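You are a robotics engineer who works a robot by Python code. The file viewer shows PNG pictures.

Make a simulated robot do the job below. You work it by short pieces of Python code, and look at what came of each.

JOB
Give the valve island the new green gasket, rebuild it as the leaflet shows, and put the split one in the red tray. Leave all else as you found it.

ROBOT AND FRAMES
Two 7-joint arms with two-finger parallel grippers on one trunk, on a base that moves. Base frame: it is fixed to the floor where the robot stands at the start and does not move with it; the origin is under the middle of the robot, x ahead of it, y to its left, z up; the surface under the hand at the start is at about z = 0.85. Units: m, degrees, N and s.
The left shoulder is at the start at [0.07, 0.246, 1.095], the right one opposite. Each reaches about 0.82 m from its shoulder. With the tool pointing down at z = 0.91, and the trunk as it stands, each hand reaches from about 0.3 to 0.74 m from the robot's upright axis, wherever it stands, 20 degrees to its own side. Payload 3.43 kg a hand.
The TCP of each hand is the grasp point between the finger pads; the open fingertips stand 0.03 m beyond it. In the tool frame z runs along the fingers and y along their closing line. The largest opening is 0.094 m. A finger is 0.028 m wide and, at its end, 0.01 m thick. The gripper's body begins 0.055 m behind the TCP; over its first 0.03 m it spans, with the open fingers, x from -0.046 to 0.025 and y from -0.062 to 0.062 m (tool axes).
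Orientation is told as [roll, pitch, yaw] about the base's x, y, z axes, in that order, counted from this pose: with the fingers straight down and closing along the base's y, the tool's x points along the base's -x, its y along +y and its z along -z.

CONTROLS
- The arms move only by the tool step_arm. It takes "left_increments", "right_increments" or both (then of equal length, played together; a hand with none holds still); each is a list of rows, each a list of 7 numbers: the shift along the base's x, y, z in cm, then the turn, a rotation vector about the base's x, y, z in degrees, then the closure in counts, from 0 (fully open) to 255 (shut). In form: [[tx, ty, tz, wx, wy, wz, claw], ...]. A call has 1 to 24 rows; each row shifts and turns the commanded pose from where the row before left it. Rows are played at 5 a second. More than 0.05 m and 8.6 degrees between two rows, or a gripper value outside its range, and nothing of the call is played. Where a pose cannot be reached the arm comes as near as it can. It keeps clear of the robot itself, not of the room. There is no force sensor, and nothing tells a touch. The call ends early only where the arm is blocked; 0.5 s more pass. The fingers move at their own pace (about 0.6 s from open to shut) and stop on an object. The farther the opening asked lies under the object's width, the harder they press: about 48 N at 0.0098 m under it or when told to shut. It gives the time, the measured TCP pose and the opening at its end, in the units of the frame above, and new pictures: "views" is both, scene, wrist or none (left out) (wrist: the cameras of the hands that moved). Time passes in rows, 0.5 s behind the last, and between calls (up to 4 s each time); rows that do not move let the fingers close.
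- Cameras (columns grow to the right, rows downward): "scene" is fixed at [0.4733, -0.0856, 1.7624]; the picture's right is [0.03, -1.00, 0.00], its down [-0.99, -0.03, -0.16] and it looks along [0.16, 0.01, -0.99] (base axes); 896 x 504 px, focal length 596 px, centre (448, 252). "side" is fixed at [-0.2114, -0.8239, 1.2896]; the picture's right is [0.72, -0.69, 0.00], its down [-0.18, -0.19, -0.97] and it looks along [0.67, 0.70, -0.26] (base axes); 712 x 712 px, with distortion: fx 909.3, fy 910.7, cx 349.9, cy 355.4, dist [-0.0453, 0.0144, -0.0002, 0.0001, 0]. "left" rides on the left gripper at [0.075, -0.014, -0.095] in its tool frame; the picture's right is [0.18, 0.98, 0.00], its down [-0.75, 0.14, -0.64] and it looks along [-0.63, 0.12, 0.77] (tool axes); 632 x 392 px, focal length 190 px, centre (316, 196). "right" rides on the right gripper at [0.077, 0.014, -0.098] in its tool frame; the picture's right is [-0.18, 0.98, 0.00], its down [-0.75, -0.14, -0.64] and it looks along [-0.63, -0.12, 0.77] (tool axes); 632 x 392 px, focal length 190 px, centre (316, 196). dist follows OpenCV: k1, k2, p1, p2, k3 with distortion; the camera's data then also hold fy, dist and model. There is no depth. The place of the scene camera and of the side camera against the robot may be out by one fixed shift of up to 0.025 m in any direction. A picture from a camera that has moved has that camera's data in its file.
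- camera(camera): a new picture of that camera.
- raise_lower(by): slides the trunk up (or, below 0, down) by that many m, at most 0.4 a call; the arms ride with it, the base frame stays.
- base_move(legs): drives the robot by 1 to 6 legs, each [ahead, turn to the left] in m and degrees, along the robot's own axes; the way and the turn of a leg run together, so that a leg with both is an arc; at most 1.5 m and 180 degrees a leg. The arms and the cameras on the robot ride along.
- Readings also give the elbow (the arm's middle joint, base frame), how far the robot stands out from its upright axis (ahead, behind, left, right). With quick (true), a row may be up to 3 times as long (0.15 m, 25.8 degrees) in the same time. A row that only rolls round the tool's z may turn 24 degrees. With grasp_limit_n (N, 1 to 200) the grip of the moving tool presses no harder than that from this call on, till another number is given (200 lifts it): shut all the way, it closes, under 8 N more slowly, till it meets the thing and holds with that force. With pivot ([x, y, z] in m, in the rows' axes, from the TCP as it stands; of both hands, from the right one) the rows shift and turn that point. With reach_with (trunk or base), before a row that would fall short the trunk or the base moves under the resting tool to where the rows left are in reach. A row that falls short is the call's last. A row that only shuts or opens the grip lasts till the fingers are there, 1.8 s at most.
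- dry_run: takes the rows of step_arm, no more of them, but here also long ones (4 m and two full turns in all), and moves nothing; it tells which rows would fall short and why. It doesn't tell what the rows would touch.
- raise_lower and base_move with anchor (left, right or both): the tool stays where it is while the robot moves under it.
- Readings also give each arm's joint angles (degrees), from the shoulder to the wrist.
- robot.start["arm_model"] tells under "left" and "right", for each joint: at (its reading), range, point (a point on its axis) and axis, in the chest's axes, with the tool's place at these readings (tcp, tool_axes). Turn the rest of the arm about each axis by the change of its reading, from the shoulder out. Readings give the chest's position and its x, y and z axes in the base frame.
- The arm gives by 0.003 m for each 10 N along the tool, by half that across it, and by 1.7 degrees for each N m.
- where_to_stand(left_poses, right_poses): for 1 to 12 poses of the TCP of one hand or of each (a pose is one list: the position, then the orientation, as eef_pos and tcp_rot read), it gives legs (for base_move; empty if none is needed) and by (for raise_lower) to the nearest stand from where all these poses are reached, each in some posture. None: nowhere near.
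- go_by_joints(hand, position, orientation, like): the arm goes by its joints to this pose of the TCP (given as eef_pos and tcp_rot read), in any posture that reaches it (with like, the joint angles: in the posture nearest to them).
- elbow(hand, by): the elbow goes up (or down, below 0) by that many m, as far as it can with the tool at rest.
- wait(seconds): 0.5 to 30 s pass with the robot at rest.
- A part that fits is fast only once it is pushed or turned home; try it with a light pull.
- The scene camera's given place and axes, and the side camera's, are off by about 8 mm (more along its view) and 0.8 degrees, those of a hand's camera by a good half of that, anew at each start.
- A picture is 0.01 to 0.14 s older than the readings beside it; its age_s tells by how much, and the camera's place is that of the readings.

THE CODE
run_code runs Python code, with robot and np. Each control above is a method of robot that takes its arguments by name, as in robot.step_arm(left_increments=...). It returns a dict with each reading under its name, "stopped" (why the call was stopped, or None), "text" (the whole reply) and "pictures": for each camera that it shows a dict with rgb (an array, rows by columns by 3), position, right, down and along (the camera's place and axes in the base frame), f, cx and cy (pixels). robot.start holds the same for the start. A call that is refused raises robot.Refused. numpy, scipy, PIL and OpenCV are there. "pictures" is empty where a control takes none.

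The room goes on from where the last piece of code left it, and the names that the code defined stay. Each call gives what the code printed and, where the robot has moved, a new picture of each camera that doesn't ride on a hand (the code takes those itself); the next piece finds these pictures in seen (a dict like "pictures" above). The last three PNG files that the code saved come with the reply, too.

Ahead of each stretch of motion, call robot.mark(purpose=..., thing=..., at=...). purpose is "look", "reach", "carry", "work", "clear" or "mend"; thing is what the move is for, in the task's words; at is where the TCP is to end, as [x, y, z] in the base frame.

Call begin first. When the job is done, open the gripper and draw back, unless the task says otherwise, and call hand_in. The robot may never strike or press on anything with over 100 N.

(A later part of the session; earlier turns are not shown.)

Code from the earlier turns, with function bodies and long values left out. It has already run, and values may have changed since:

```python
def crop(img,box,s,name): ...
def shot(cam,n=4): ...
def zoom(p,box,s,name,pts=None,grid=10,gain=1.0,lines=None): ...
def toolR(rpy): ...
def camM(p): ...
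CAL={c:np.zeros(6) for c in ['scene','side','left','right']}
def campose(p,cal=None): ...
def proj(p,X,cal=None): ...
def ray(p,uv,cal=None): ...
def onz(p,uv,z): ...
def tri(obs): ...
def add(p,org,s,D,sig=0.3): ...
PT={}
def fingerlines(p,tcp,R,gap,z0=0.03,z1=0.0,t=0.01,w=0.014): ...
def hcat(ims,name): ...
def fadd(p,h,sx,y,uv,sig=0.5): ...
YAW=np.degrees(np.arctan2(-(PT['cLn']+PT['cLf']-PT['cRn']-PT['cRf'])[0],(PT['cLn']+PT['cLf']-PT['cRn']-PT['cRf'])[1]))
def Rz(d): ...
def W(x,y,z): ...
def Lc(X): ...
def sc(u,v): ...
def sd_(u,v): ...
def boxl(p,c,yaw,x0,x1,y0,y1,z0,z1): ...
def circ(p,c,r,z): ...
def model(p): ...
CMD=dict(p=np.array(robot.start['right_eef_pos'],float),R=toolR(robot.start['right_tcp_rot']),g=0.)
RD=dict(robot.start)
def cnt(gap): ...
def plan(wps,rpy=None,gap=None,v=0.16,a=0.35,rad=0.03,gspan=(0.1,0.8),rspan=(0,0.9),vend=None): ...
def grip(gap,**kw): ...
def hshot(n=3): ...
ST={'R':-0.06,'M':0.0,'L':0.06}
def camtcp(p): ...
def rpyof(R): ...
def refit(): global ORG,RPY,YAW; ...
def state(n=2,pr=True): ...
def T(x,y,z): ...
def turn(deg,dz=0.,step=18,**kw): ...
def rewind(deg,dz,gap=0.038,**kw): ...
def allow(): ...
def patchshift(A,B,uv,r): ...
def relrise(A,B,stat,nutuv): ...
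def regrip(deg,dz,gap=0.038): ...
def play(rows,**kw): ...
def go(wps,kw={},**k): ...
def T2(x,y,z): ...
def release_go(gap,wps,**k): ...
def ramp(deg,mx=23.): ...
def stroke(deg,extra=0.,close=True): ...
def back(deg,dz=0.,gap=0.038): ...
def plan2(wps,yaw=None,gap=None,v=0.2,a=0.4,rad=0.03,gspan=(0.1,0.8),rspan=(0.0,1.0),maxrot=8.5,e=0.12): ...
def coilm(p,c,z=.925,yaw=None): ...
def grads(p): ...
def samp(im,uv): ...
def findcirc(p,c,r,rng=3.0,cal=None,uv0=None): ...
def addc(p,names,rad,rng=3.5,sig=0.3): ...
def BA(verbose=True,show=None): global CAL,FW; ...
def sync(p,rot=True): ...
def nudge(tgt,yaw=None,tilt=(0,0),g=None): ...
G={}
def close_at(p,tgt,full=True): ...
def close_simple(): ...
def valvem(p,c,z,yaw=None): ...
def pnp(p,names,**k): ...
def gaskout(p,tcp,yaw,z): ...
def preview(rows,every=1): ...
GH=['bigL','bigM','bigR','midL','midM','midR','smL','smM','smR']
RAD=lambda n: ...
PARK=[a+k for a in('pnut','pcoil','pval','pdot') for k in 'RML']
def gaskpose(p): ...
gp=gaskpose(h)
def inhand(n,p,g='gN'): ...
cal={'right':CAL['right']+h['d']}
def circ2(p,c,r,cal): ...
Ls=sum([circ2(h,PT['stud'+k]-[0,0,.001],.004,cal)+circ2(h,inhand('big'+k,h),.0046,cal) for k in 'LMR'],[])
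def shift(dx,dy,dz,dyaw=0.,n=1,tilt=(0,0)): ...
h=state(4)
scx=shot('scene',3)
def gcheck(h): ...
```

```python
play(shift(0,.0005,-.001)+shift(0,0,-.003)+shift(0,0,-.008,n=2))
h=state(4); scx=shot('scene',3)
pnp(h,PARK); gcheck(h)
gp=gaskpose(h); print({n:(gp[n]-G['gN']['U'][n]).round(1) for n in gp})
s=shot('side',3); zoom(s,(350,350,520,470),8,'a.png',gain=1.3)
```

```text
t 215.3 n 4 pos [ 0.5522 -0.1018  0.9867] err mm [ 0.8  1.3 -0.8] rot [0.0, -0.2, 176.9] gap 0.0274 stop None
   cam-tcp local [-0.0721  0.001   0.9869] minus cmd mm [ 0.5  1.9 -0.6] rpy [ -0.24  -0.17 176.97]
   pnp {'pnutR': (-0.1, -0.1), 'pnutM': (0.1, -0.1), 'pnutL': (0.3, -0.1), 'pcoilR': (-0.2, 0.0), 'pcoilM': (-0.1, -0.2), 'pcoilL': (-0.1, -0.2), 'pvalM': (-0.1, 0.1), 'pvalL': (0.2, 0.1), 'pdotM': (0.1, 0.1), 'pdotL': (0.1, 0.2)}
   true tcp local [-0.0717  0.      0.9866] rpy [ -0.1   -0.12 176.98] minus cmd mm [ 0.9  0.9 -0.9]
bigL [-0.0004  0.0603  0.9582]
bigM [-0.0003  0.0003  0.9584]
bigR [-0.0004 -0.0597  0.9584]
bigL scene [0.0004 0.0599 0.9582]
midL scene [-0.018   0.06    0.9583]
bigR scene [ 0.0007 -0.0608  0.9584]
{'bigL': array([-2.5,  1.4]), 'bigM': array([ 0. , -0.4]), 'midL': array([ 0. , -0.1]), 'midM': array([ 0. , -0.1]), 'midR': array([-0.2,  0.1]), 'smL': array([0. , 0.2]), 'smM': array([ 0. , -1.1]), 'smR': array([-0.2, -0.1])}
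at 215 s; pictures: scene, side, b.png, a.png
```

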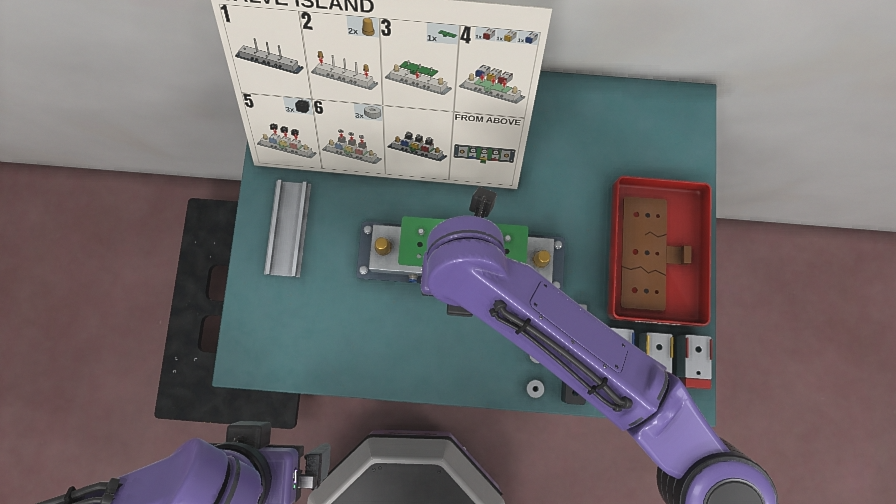

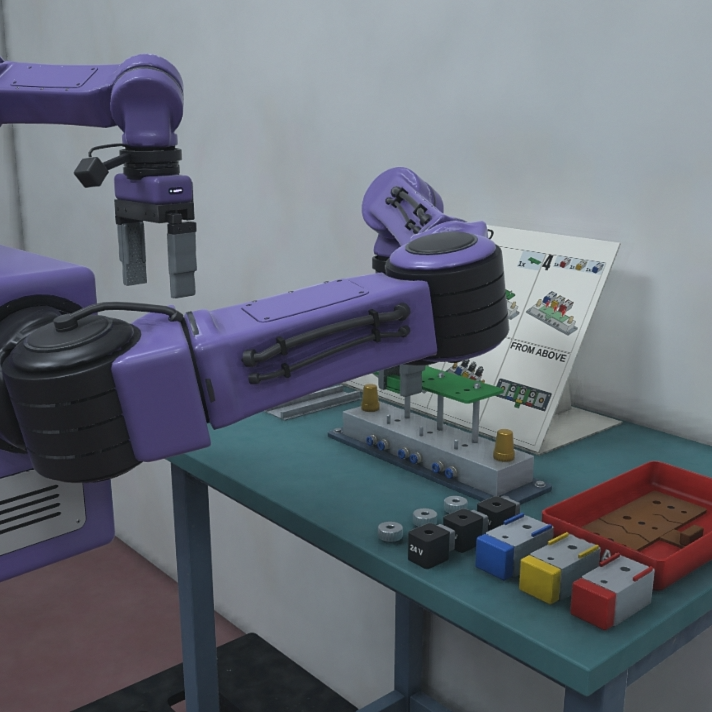

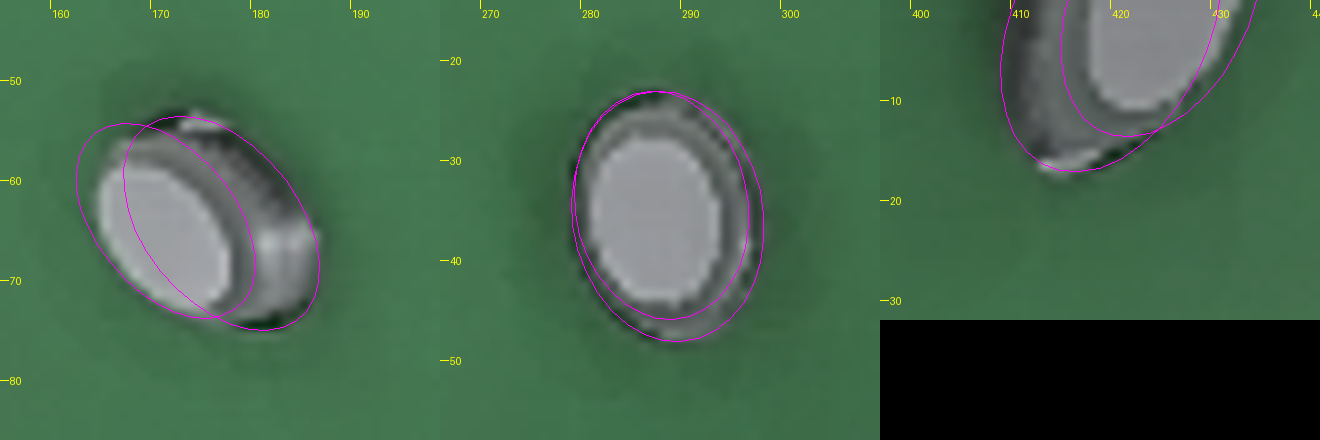

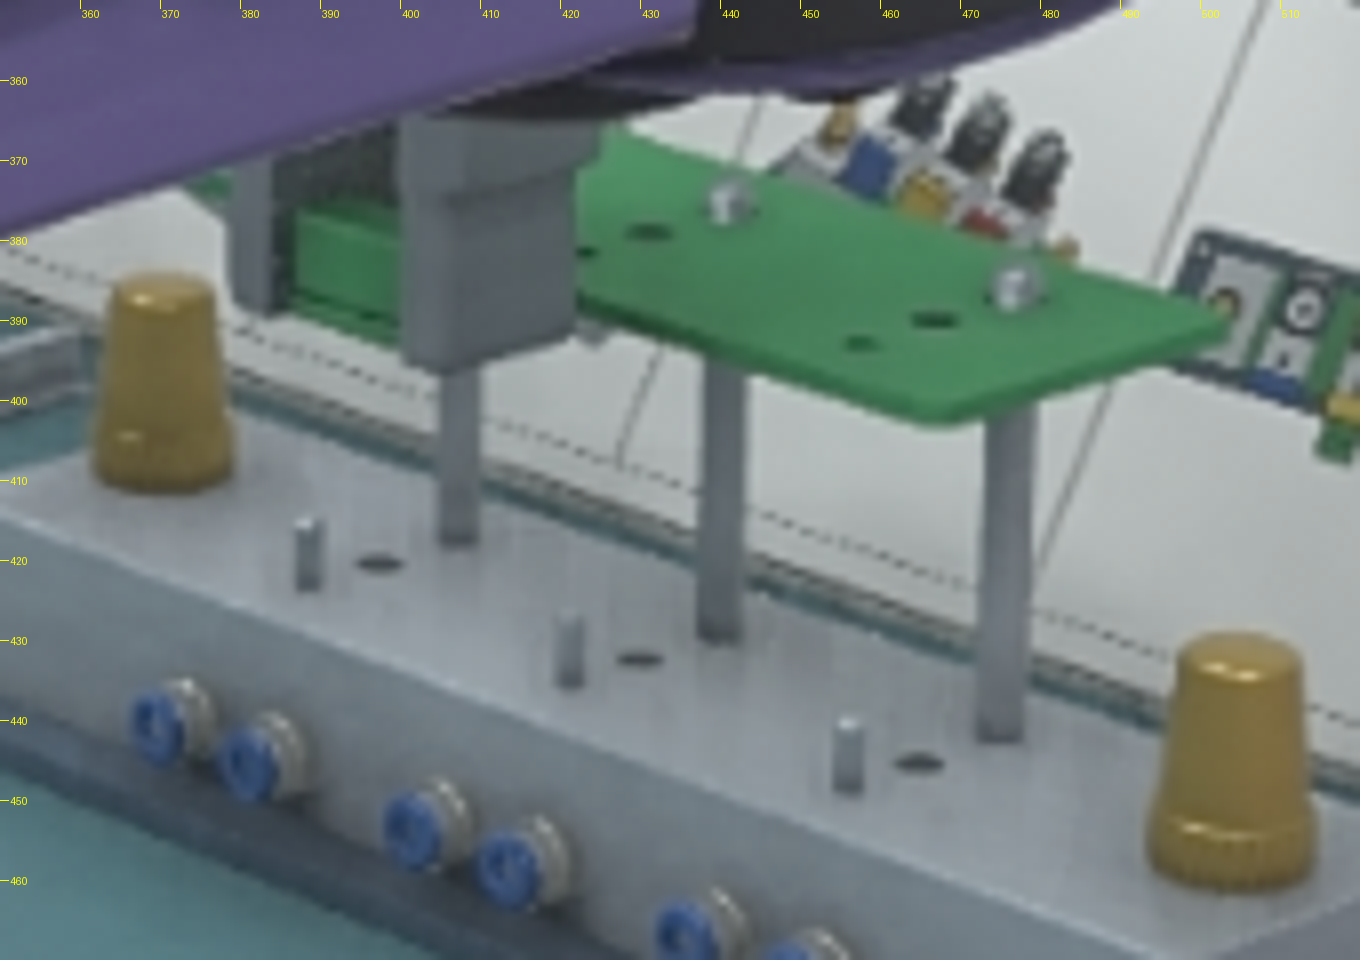

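```python
dzs=[-.006,-.012,-.014,-.012,-.008,-.005,-.004,-.003,-.0025,-.0015]
print(sum(dzs))
play(sum([shift(0,0,d) for d in dzs],[]))
h=state(4); scx=shot('scene',3)
pnp(h,PARK+['silR','silL'])
for n in('bigL','bigM','bigR'): print(n,Lc(inhand(n,h)))
s=shot('side',3); zoom(s,(350,370,520,480),8,'a.png',gain=1.3)
zoom(h,(0,0,632,240),2.3,'b.png',gain=1.2,grid=20)
```

```text
-0.068
t 217.6 n 10 pos [ 0.5519 -0.1029  0.9193] err mm [ 0.5  0.2 -0.2] rot [0.0, -0.2, 176.9] gap 0.0274 stop None
   cam-tcp local [-0.0726 -0.001   0.9197] minus cmd mm [-0.  -0.1  0.2] rpy [ -0.19   0.06 176.97]
   pnp {'pnutR': (-0.1, -0.1), 'pnutM': (0.5, -0.3), 'pcoilR': (-0.4, 0.1), 'pcoilM': (-0.2, -0.0), 'pdotL': (0.5, 0.2), 'silL': (-0.1, -0.2)}
   true tcp local [-0.0719 -0.0005  0.9196] rpy [ -0.11   0.04 176.94] minus cmd mm [0.7 0.4 0.1]
bigL [-0.0005  0.0596  0.8915]
bigM [-0.0004 -0.0003  0.8916]
bigR [-0.0005 -0.0604  0.8916]
at 218 s; pictures: scene, side, a.png, b.png
```

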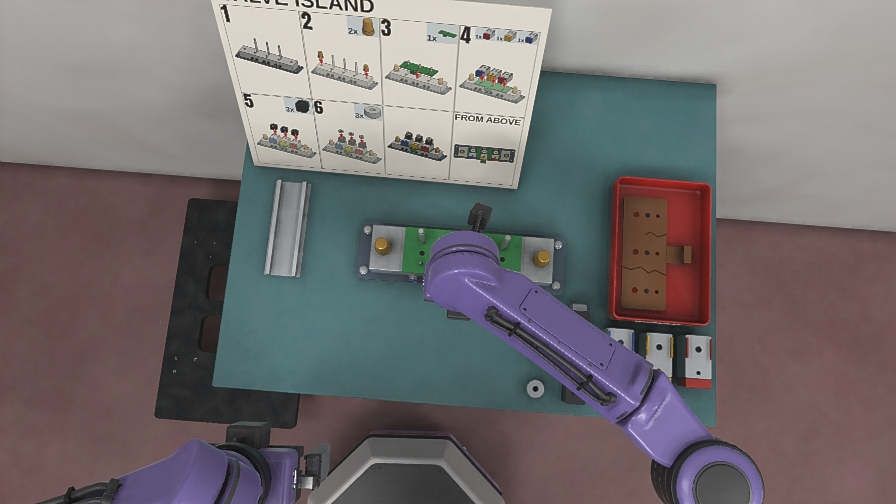

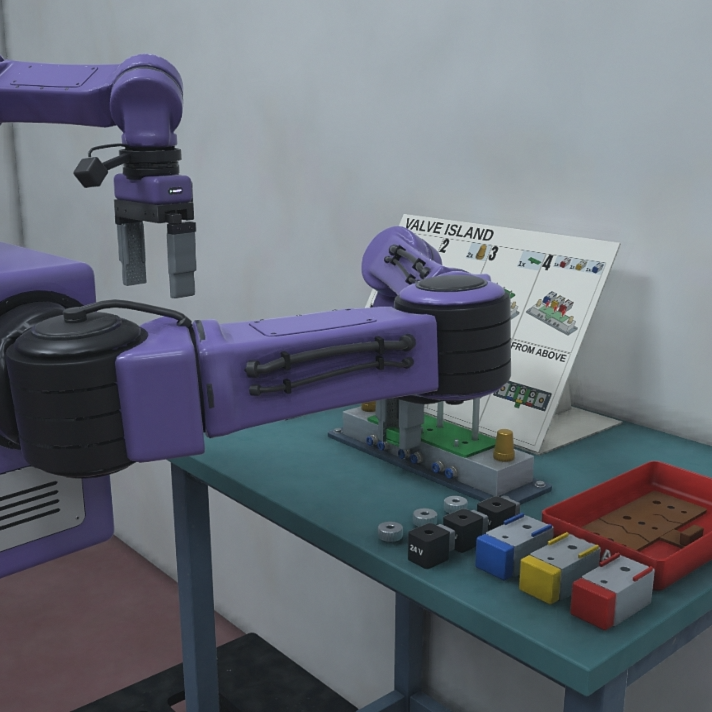

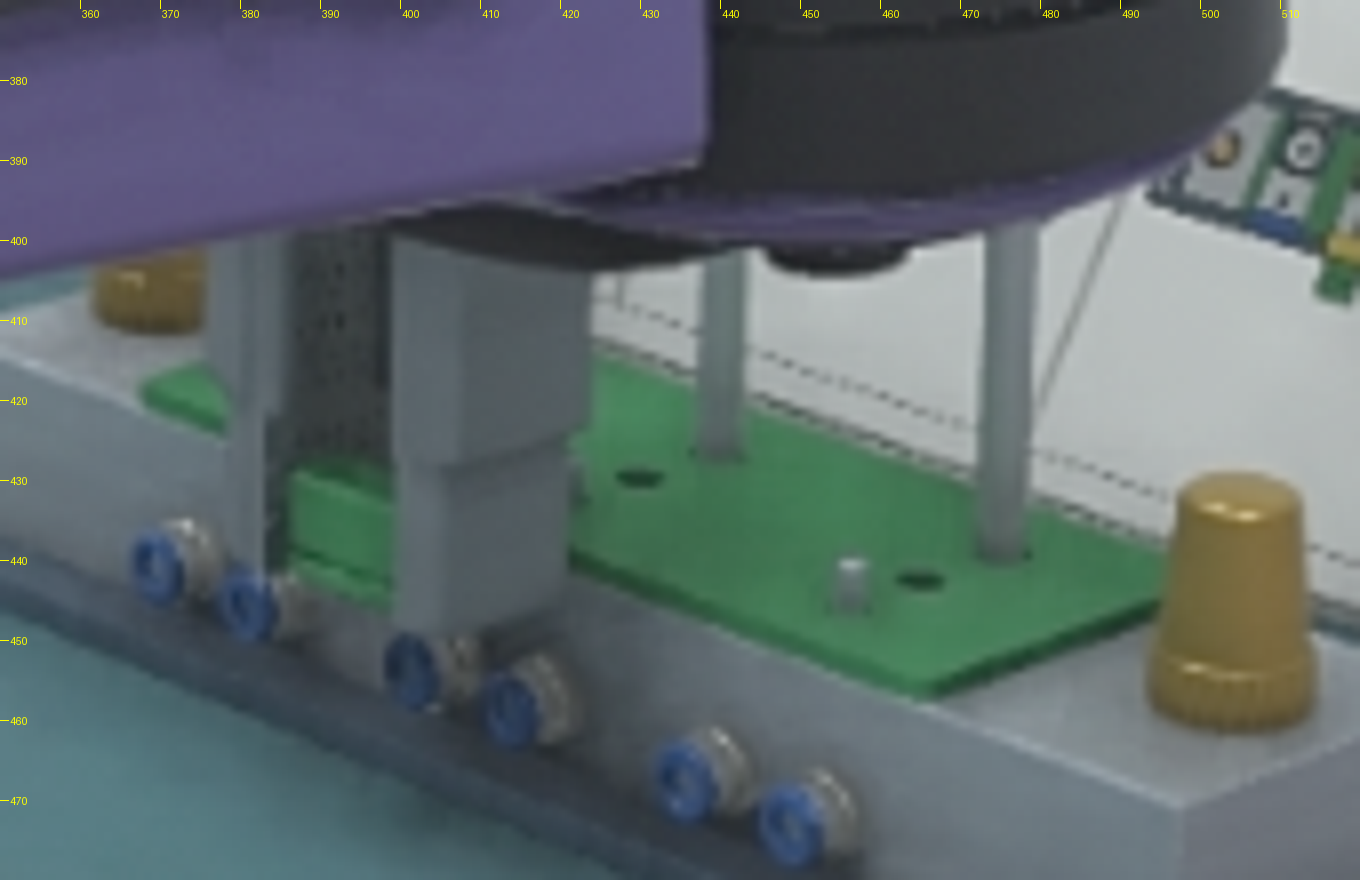

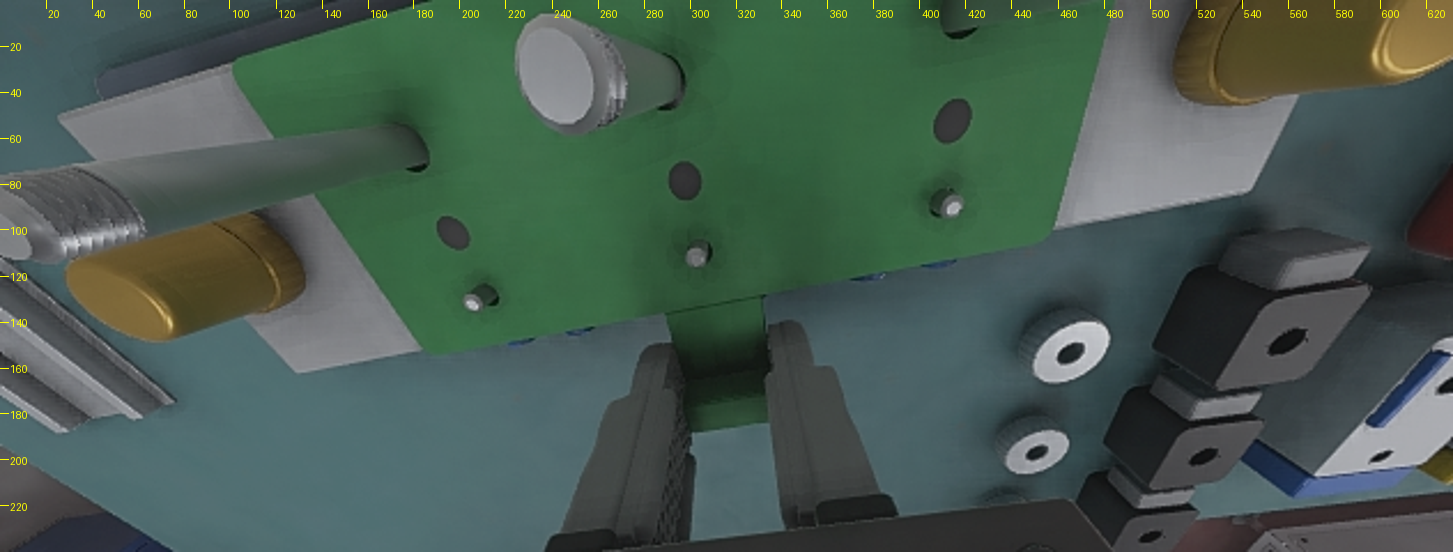

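```python
sync(h)
play(shift(0,0,-.0006))
def vtcp(k,z): c=Lc(PT['pval'+k]); return W(c[0]-.0178,c[1],z)
robot.mark(purpose='reach',thing='blue valve',at=vtcp('L',.896).tolist())
c=Lc(CMD['p'])
release_go(0.044,[W(c[0],c[1],.975),vtcp('L',.975),vtcp('L',.921)],yaw=YAW,rad=[0.03,0.04],rspan=(0.18,0.95),gap2=0.047,kw=dict(quick=True),maxrot=13)
k0=state(3); pnp(k0,PARK)
zoom(k0,(140,20,520,250),3.6,'a.png',gain=1.3,pts=list(k0['U'].values()),grid=20)
sc7=shot('scene',4); zoom(sc7,(350,205,574,310),6,'b.png')
```

```text
t 217.9 n 1 pos [ 0.552  -0.1028  0.9193] err mm [-0.1 -0.   0.3] rot [0.0, -0.2, 176.9] gap 0.0274 stop None
t 223.0 n 22 pos [ 0.4668 -0.3425  0.9194] err mm [-0.7 -1.2 -1.6] rot [-0.1, -0.1, -2.8] gap 0.0467 stop None
   cam-tcp local [-0.1456 -0.244   0.9201] minus cmd mm [-1.  -1.  -0.9] rpy [-0.26 -0.04 -2.77]
   pnp {'pnutR': (0.2, -0.0), 'pnutM': (0.0, -0.1), 'pnutL': (-0.2, 0.2), 'pcoilM': (-0.1, -0.1), 'pcoilL': (0.1, -0.1), 'pvalR': (-0.1, 0.0), 'pvalL': (0.1, 0.2), 'pdotR': (-0.1, -0.1), 'pdotM': (-0.1, -0.0), 'pdotL': (0.3, -0.1)}
   true tcp local [-0.1459 -0.2432  0.9195] rpy [-0.38 -0.09 -2.9 ] minus cmd mm [-1.3 -0.2 -1.5]
at 223 s; pictures: scene, side, a.png, b.png
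```

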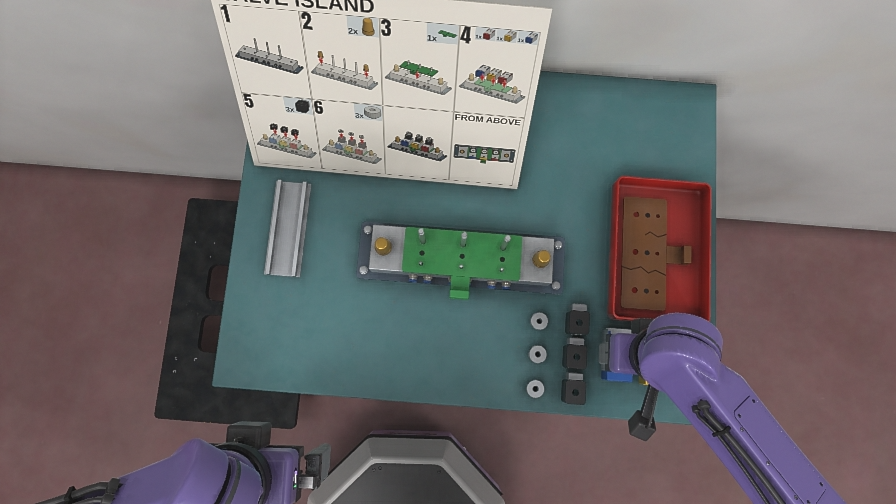

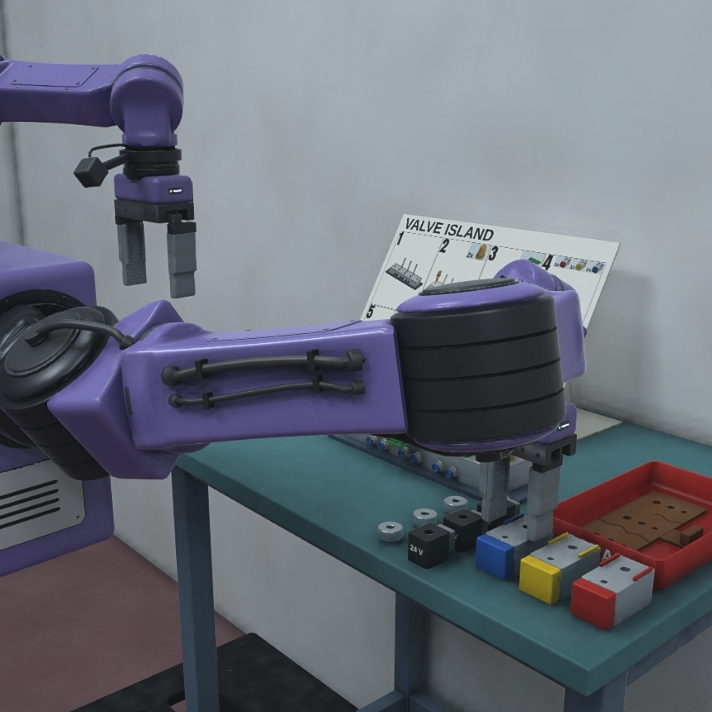

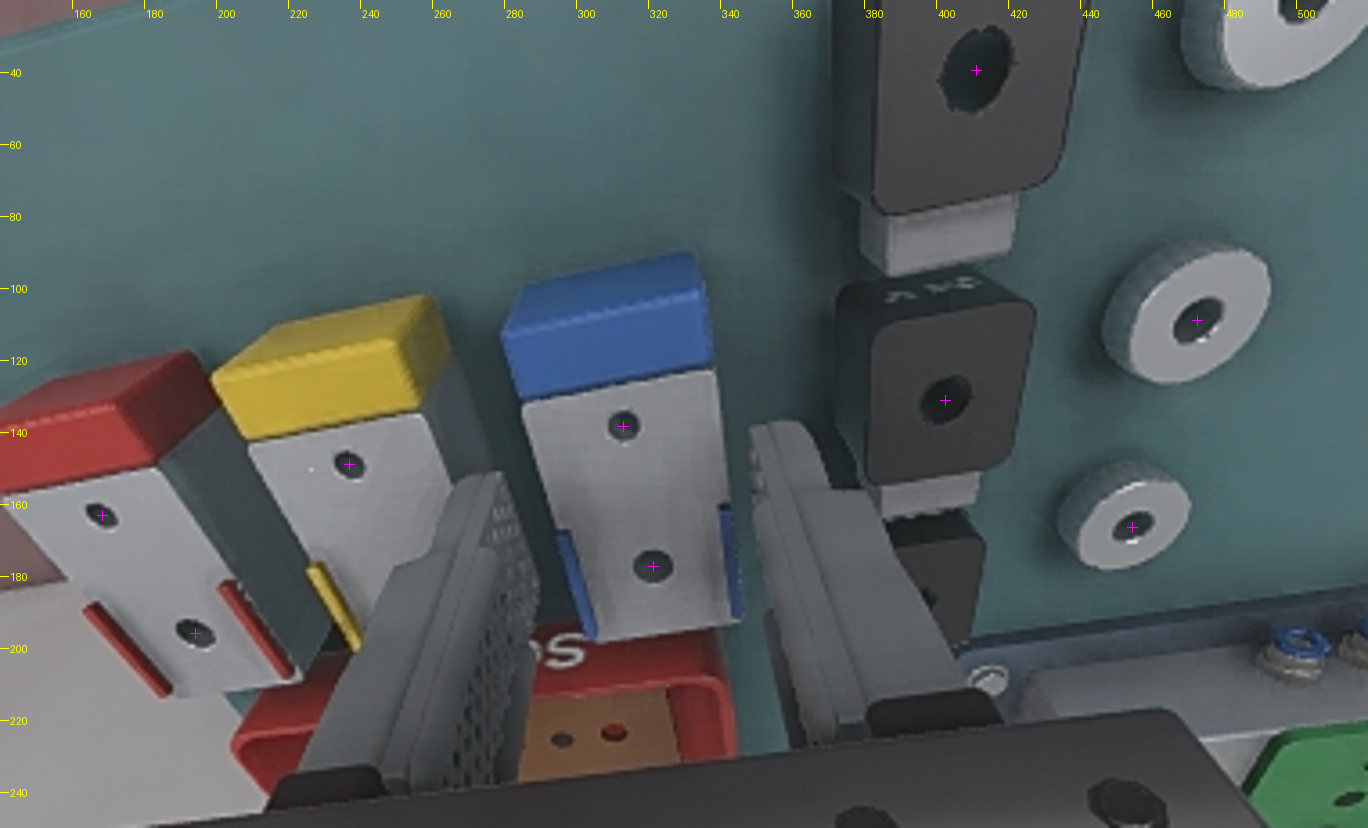

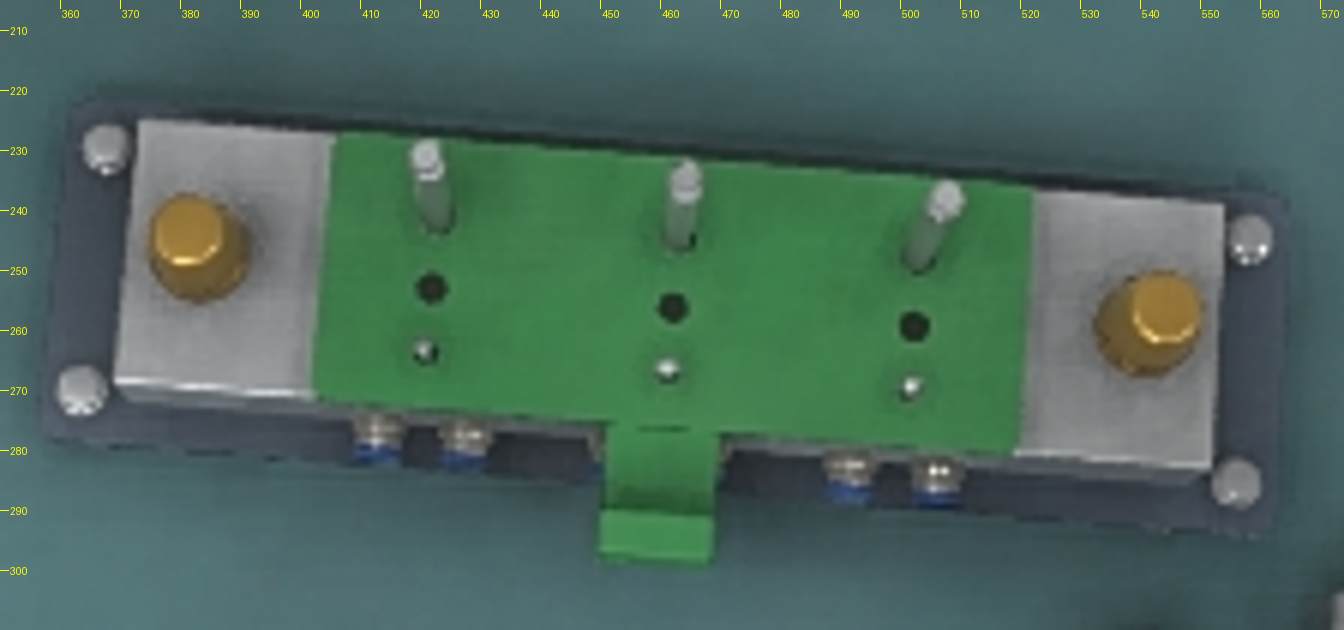

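```python
for k in 'LMR':
    PT['nmid'+k]=onz(sc7,findcirc(sc7,W(-.018,ST[k],.891),.0036,1.5)[0],.891); print(Lc(PT['nmid'+k]))
def backz(p,uv,z):
    c,d=ray(p,uv,{'right':CAL['right']+p['d']}); return c+d*(z-c[2])/d[2]
HELD={}
def hold(p,feats,height):
    HELD.clear(); HELD['p']=p; HELD['h']=height; HELD['up']=p['Rt'].T@np.array([0,0,1.]); HELD['f']={}
    for n,X,r in feats:
        uv,q,_=findcirc(p,X,r,3.5); Y=backz(p,uv,X[2]); tl=p['Rt'].T@(Y-p['tt'])
        HELD['f'][n]=(uv,tl,r); print('   held',n,uv.round(1),'tool',tl,'q',round(q,2))
def where(p):
    out={}
    for n,(uv,tl,r) in HELD['f'].items():
        t0,R0_=camtcp(p); u2=findcirc(p,t0+R0_@tl,r,2.5)[0]
        top=p['tt']+p['Rt']@tl; bot=p['tt']+p['Rt']@(tl-HELD['up']*HELD['h'])
        out[n]=Lc(bot); print('   ',n,'slip px',(u2-uv).round(1),'top',Lc(top),'bottom',Lc(bot))
    return out
def descend_to(p,tgt,yaw=None,v=0.08):
    tilt=sync(p); rows=plan2([tgt],yaw=YAW if yaw is None else yaw,v=v,a=0.3)
    for r in rows: r[3]=float(tilt[0]*0.6/len(rows)); r[4]=float(tilt[1]*0.6/len(rows))
    return rows
def pickvalve(k,k0,others):
    play(descend_to(k0,vtcp(k,.8962))+[[0,0,0,0,0,0,CMD['g']],[0,0,0,0,0,0,255.]])
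    assert 0.036<RD['right_finger_gap']<0.040
    g=state(3); pnp(g,others)
    hold(g,[('hole',PT['pval'+k],.0046),('dot',PT['pdot'+k],.003)],.0345); return g
NC=[a+k for a in('pnut','pcoil') for k in 'RML']
g=pickvalve('L',k0,NC+['pvalR','pdotR','pvalM','pdotM'])
tl=HELD['f']['hole'][1]; off=Rz(YAW).T@(g['Rt']@tl); print(off)
zoom(g,(140,20,520,250),3.6,'a.png',gain=1.3,pts=list(g['U'].values())+[f[0] for f in HELD['f'].values()],grid=20)
```

```text
[-0.0183  0.0595  0.891 ]
[-0.0186 -0.0005  0.891 ]
[-0.0185 -0.0608  0.891 ]
t 224.7 n 5 pos [ 0.4685 -0.3419  0.8969] err mm [ 1.  -0.6  0.7] rot [-0.1, 0.0, -2.7] gap 0.0374 stop None
   cam-tcp local [-0.1436 -0.2427  0.8973] minus cmd mm [1.  0.4 1.1] rpy [-0.22 -0.18 -2.63]
   pnp {'pnutR': (-0.1, 0.2), 'pnutM': (-0.1, 0.1), 'pnutL': (0.1, -1.6), 'pcoilR': (0.0, -0.7), 'pcoilM': (-0.1, -0.4), 'pcoilL': (0.1, 0.4), 'pvalR': (-0.1, 0.1), 'pdotR': (-0.0, -0.1), 'pvalM': (1.4, 0.7), 'pdotM': (-0.0, -0.1)}
   true tcp local [-0.1445 -0.2431  0.8963] rpy [-0.35 -0.05 -2.7 ] minus cmd mm [ 0.1 -0.1  0.1]
   held hole [320.9 194.4] tool [-0.0176 -0.0004  0.0148] q 1.72
   held dot [311.5 152.1] tool [ 0.0164 -0.0003  0.0147] q 1.87
[ 0.0176 -0.0004 -0.0148]
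at 225 s; pictures: scene, side, a.png
```

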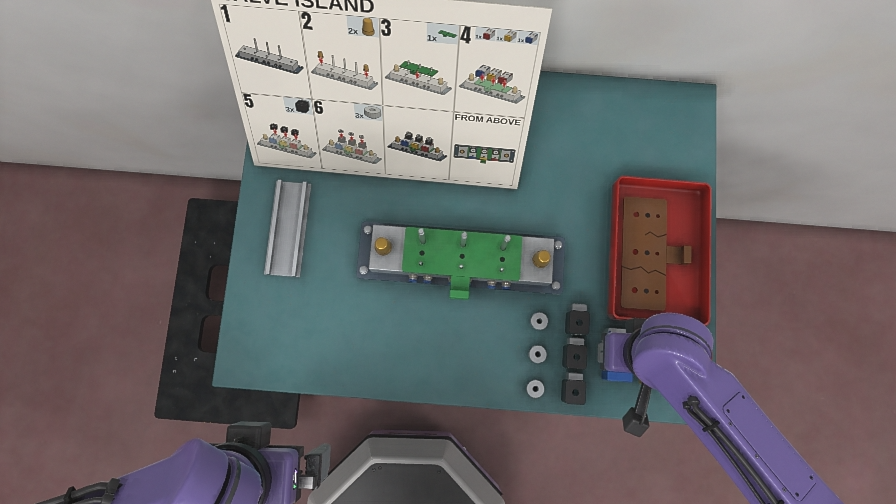

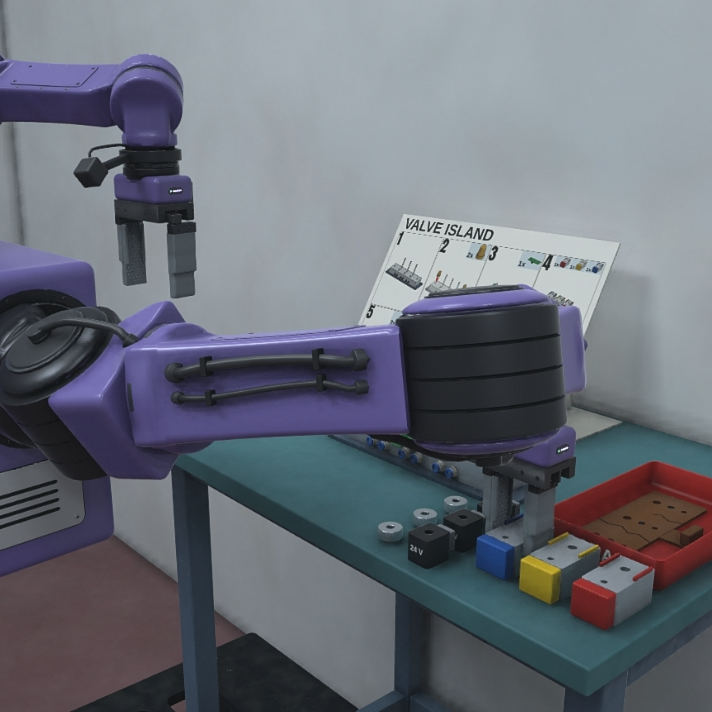

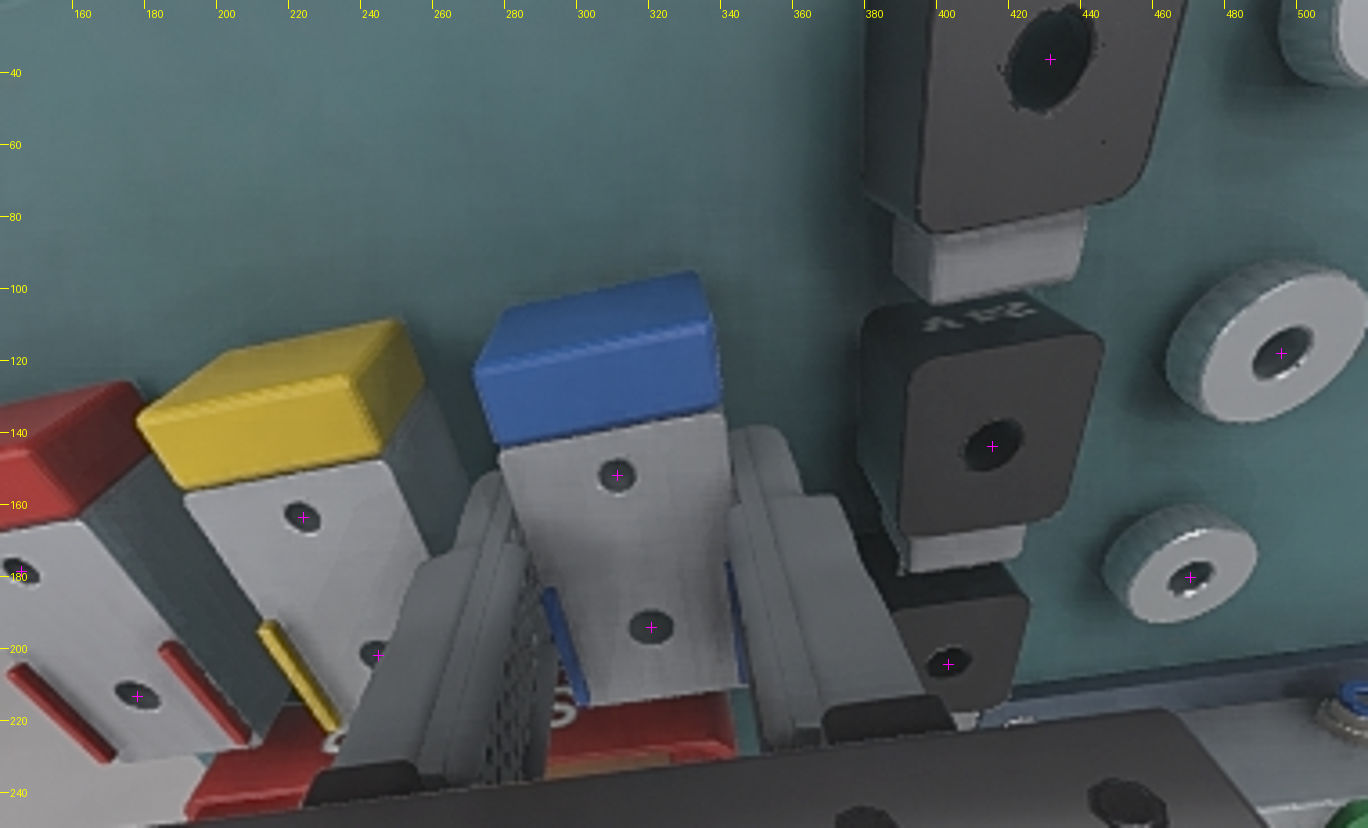

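```python
def carry_to(k,zh,ztop,what,zend):
    tl=HELD['f']['hole'][1]; off=Rz(YAW).T@(HELD['p']['Rt']@(tl-HELD['up']*HELD['h']))
    tx,ty=-off[0],ST[k]-off[1]; c=Lc(CMD['p'])
    robot.mark(purpose='carry',thing=what,at=W(tx,ty,zend).tolist())
    go([W(c[0],c[1],ztop),W(tx,ty,ztop),W(tx,ty,0.964+zh-off[2])],rad=[0.08,0.018],v=0.18,a=0.27)
ISL=['silR','silL','studR','studM','studL','nmidL','nmidM','nmidR']
def look(names,box=(100,20,560,250),s=3):
    h=state(3); pnp(h,names); w=where(h)
    zoom(h,box,s,'a.png',gain=1.3,pts=list(h['U'].values()),grid=20); return h,w
carry_to('L',0.007,1.042,'blue valve, onto the left stud',.940)
h,w=look(['silR','silL','studR','studM','nmidM','nmidR'])
s=shot('side',3); zoom(s,(350,310,480,410),9,'b.png',gain=1.3,lines=valvem(s,W(*w['hole']),w['hole'][2]))
```

```text
t 228.5 n 17 pos [ 0.6105 -0.0456  1.0209] err mm [ 1.1 -1.   0.6] rot [-0.1, 0.0, -2.7] gap 0.0374 stop None
   cam-tcp local [-0.0166  0.0593  1.0201] minus cmd mm [ 1.1 -1.1 -0.2] rpy [-0.12 -0.12 -2.57]
   pnp {'silR': (0.1, 0.9), 'silL': (0.2, 0.2), 'studR': (-0.2, -0.3), 'studM': (0.7, 1.1), 'nmidM': (-0.0, -0.3), 'nmidR': (-0.2, -0.1)}
   true tcp local [-0.018   0.0602  1.0213] rpy [-0.1  -0.03 -2.61] minus cmd mm [-0.4 -0.3  1. ]
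    hole slip px [-0.  0.] top [-0.0004  0.0598  1.0065] bottom [-0.0004  0.06    0.972 ]
    dot slip px [0.  0.1] top [-0.0344  0.0597  1.0065] bottom [-0.0344  0.0599  0.972 ]
at 229 s; pictures: scene, side, a.png, b.png
```

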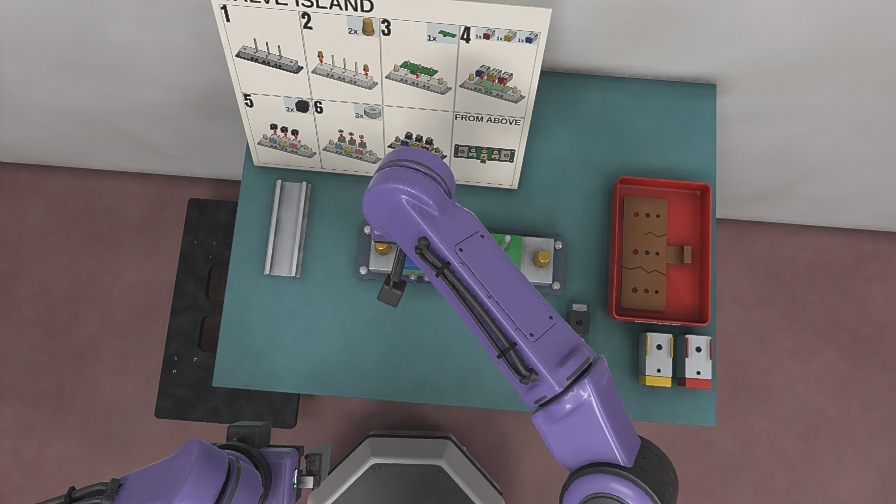

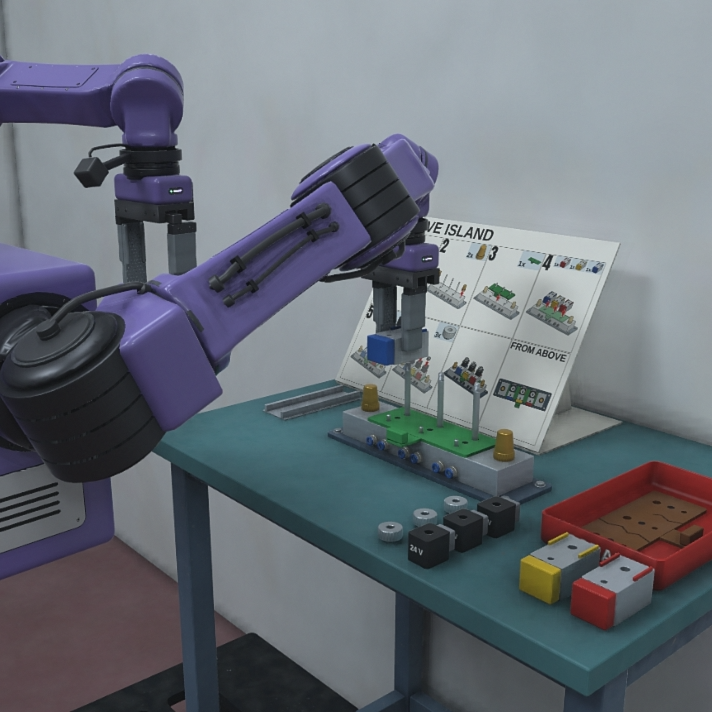

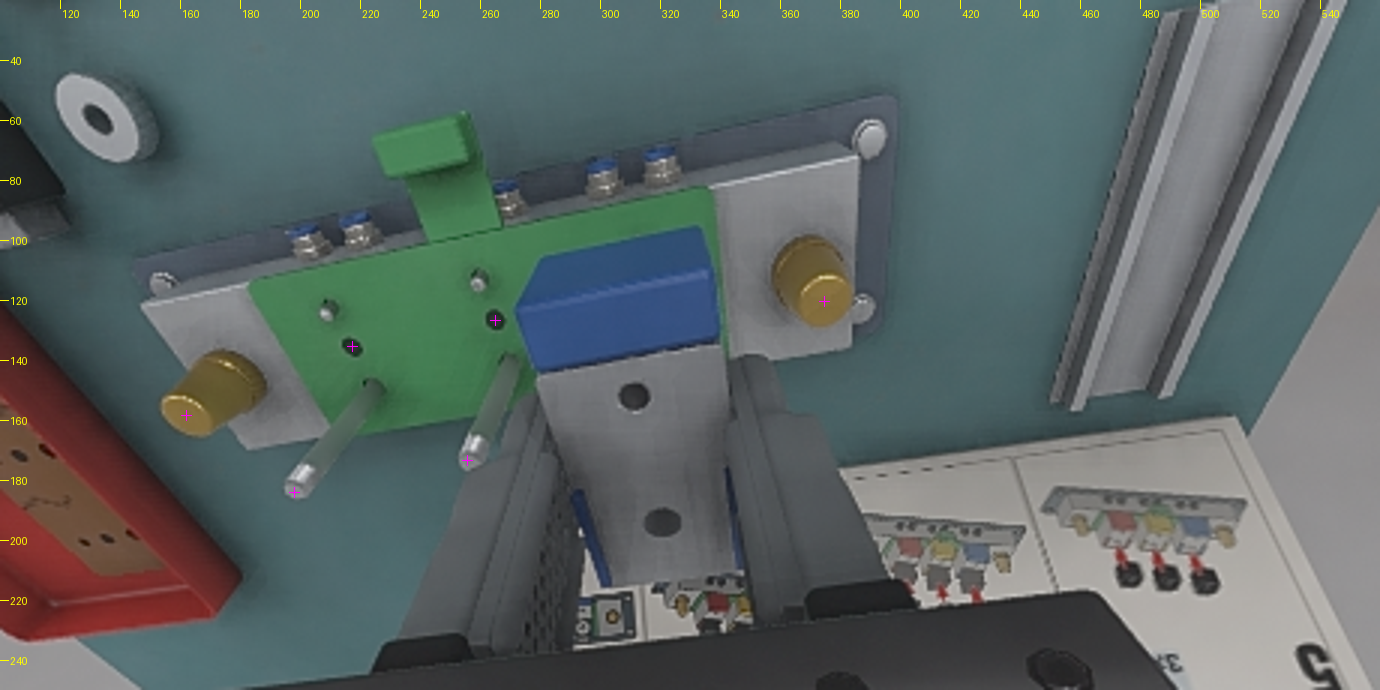

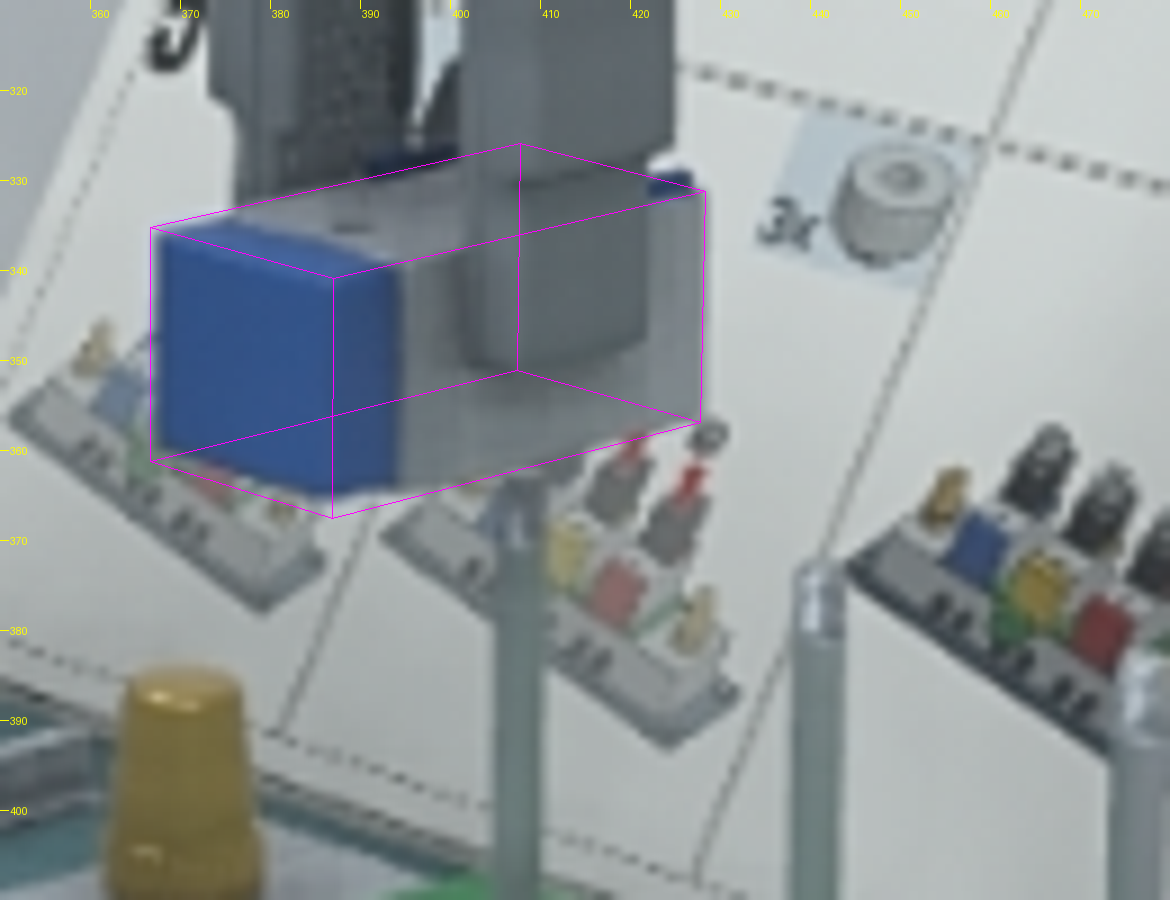

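```python
def enter(k,w,depth=0.008,names=None,dyaw=0.):
    b=w['hole']; gap=b[2]-.964
    rows=shift(-b[0],ST[k]-b[1],-(gap-.003),dyaw=dyaw)+shift(0,0,-.002)+shift(0,0,-.003)+shift(0,0,-(depth-.002),n=2)
    play(rows); h=state(3); pnp(h,names); w2=where(h)
    print('sank',(b[2]-w2['hole'][2])*1000,'of',(gap+depth)*1000)
    return h,w2,(b[2]-w2['hole'][2])>gap+depth-.003
def slide(w,zb,press=0.002):
    D=w['hole'][2]-zb; tail=[.005,.004,.003,.002]; rest=D-sum(tail)
    n=max(1,int(np.ceil(rest/.012))); wts=np.ones(n+1); wts[0]=wts[-1]=.55; wts=wts/wts.sum()*rest
    play(sum([shift(0,0,-d) for d in list(wts)+tail+[press]],[]))
NL=['silR','silL','studR','studM','nmidM','nmidR']
h,w,ok=enter('L',w,names=NL)
assert ok
slide(w,.891)
h,w=look(['silR','silL','nmidM','nmidR'],box=(140,60,500,250),s=3.8)
s=shot('side',3); zoom(s,(350,365,500,460),9,'b.png',gain=1.3)
```

```text
t 229.9 n 5 pos [ 0.6114 -0.0442  1.0055] err mm [1.6 0.4 1.2] rot [-0.2, 0.2, -2.8] gap 0.0374 stop None
   cam-tcp local [-0.0163  0.0613  1.006 ] minus cmd mm [0.9 0.8 1.7] rpy [-0.26  0.23 -2.65]
   pnp {'silR': (0.1, 0.4), 'silL': (-0.5, 0.5), 'studR': (-0.7, 0.3), 'studM': (0.4, -0.1), 'nmidM': (0.1, -0.2), 'nmidR': (0.0, -0.2)}
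   true tcp local [-0.0167  0.0615  1.0062] rpy [-0.28  0.27 -2.7 ] minus cmd mm [0.5 1.  1.9]
    hole slip px [-0.  0.] top [0.0009 0.0611 0.9913] bottom [0.0007 0.0611 0.9568]
    dot slip px [-0.   0.1] top [-0.0331  0.061   0.9915] bottom [-0.0333  0.0611  0.957 ]
sank 15.160362688196315 of 16.00334968929539
t 232.3 n 11 pos [ 0.6104 -0.0438  0.9403] err mm [0.6 0.8 3.9] rot [0.0, -0.1, -2.8] gap 0.0374 stop None
   cam-tcp local [-0.0158  0.0614  0.9401] minus cmd mm [1.4 1.  3.7] rpy [-0.21 -0.13 -2.68]
   pnp {'silR': (-0.3, 0.8), 'silL': (-0.0, 0.2), 'nmidM': (0.0, -0.3), 'nmidR': (0.1, -0.0)}
   true tcp local [-0.0174  0.0612  0.9405] rpy [-0.27 -0.06 -2.74] minus cmd mm [-0.2  0.8  4.1]
    hole slip px [-0.4 -0. ] top [0.0002 0.0608 0.9257] bottom [0.0003 0.0609 0.8912]
    dot slip px [-0.   0.1] top [-0.0337  0.0608  0.9257] bottom [-0.0337  0.0609  0.8912]
at 232 s; pictures: scene, side, a.png, b.png
```

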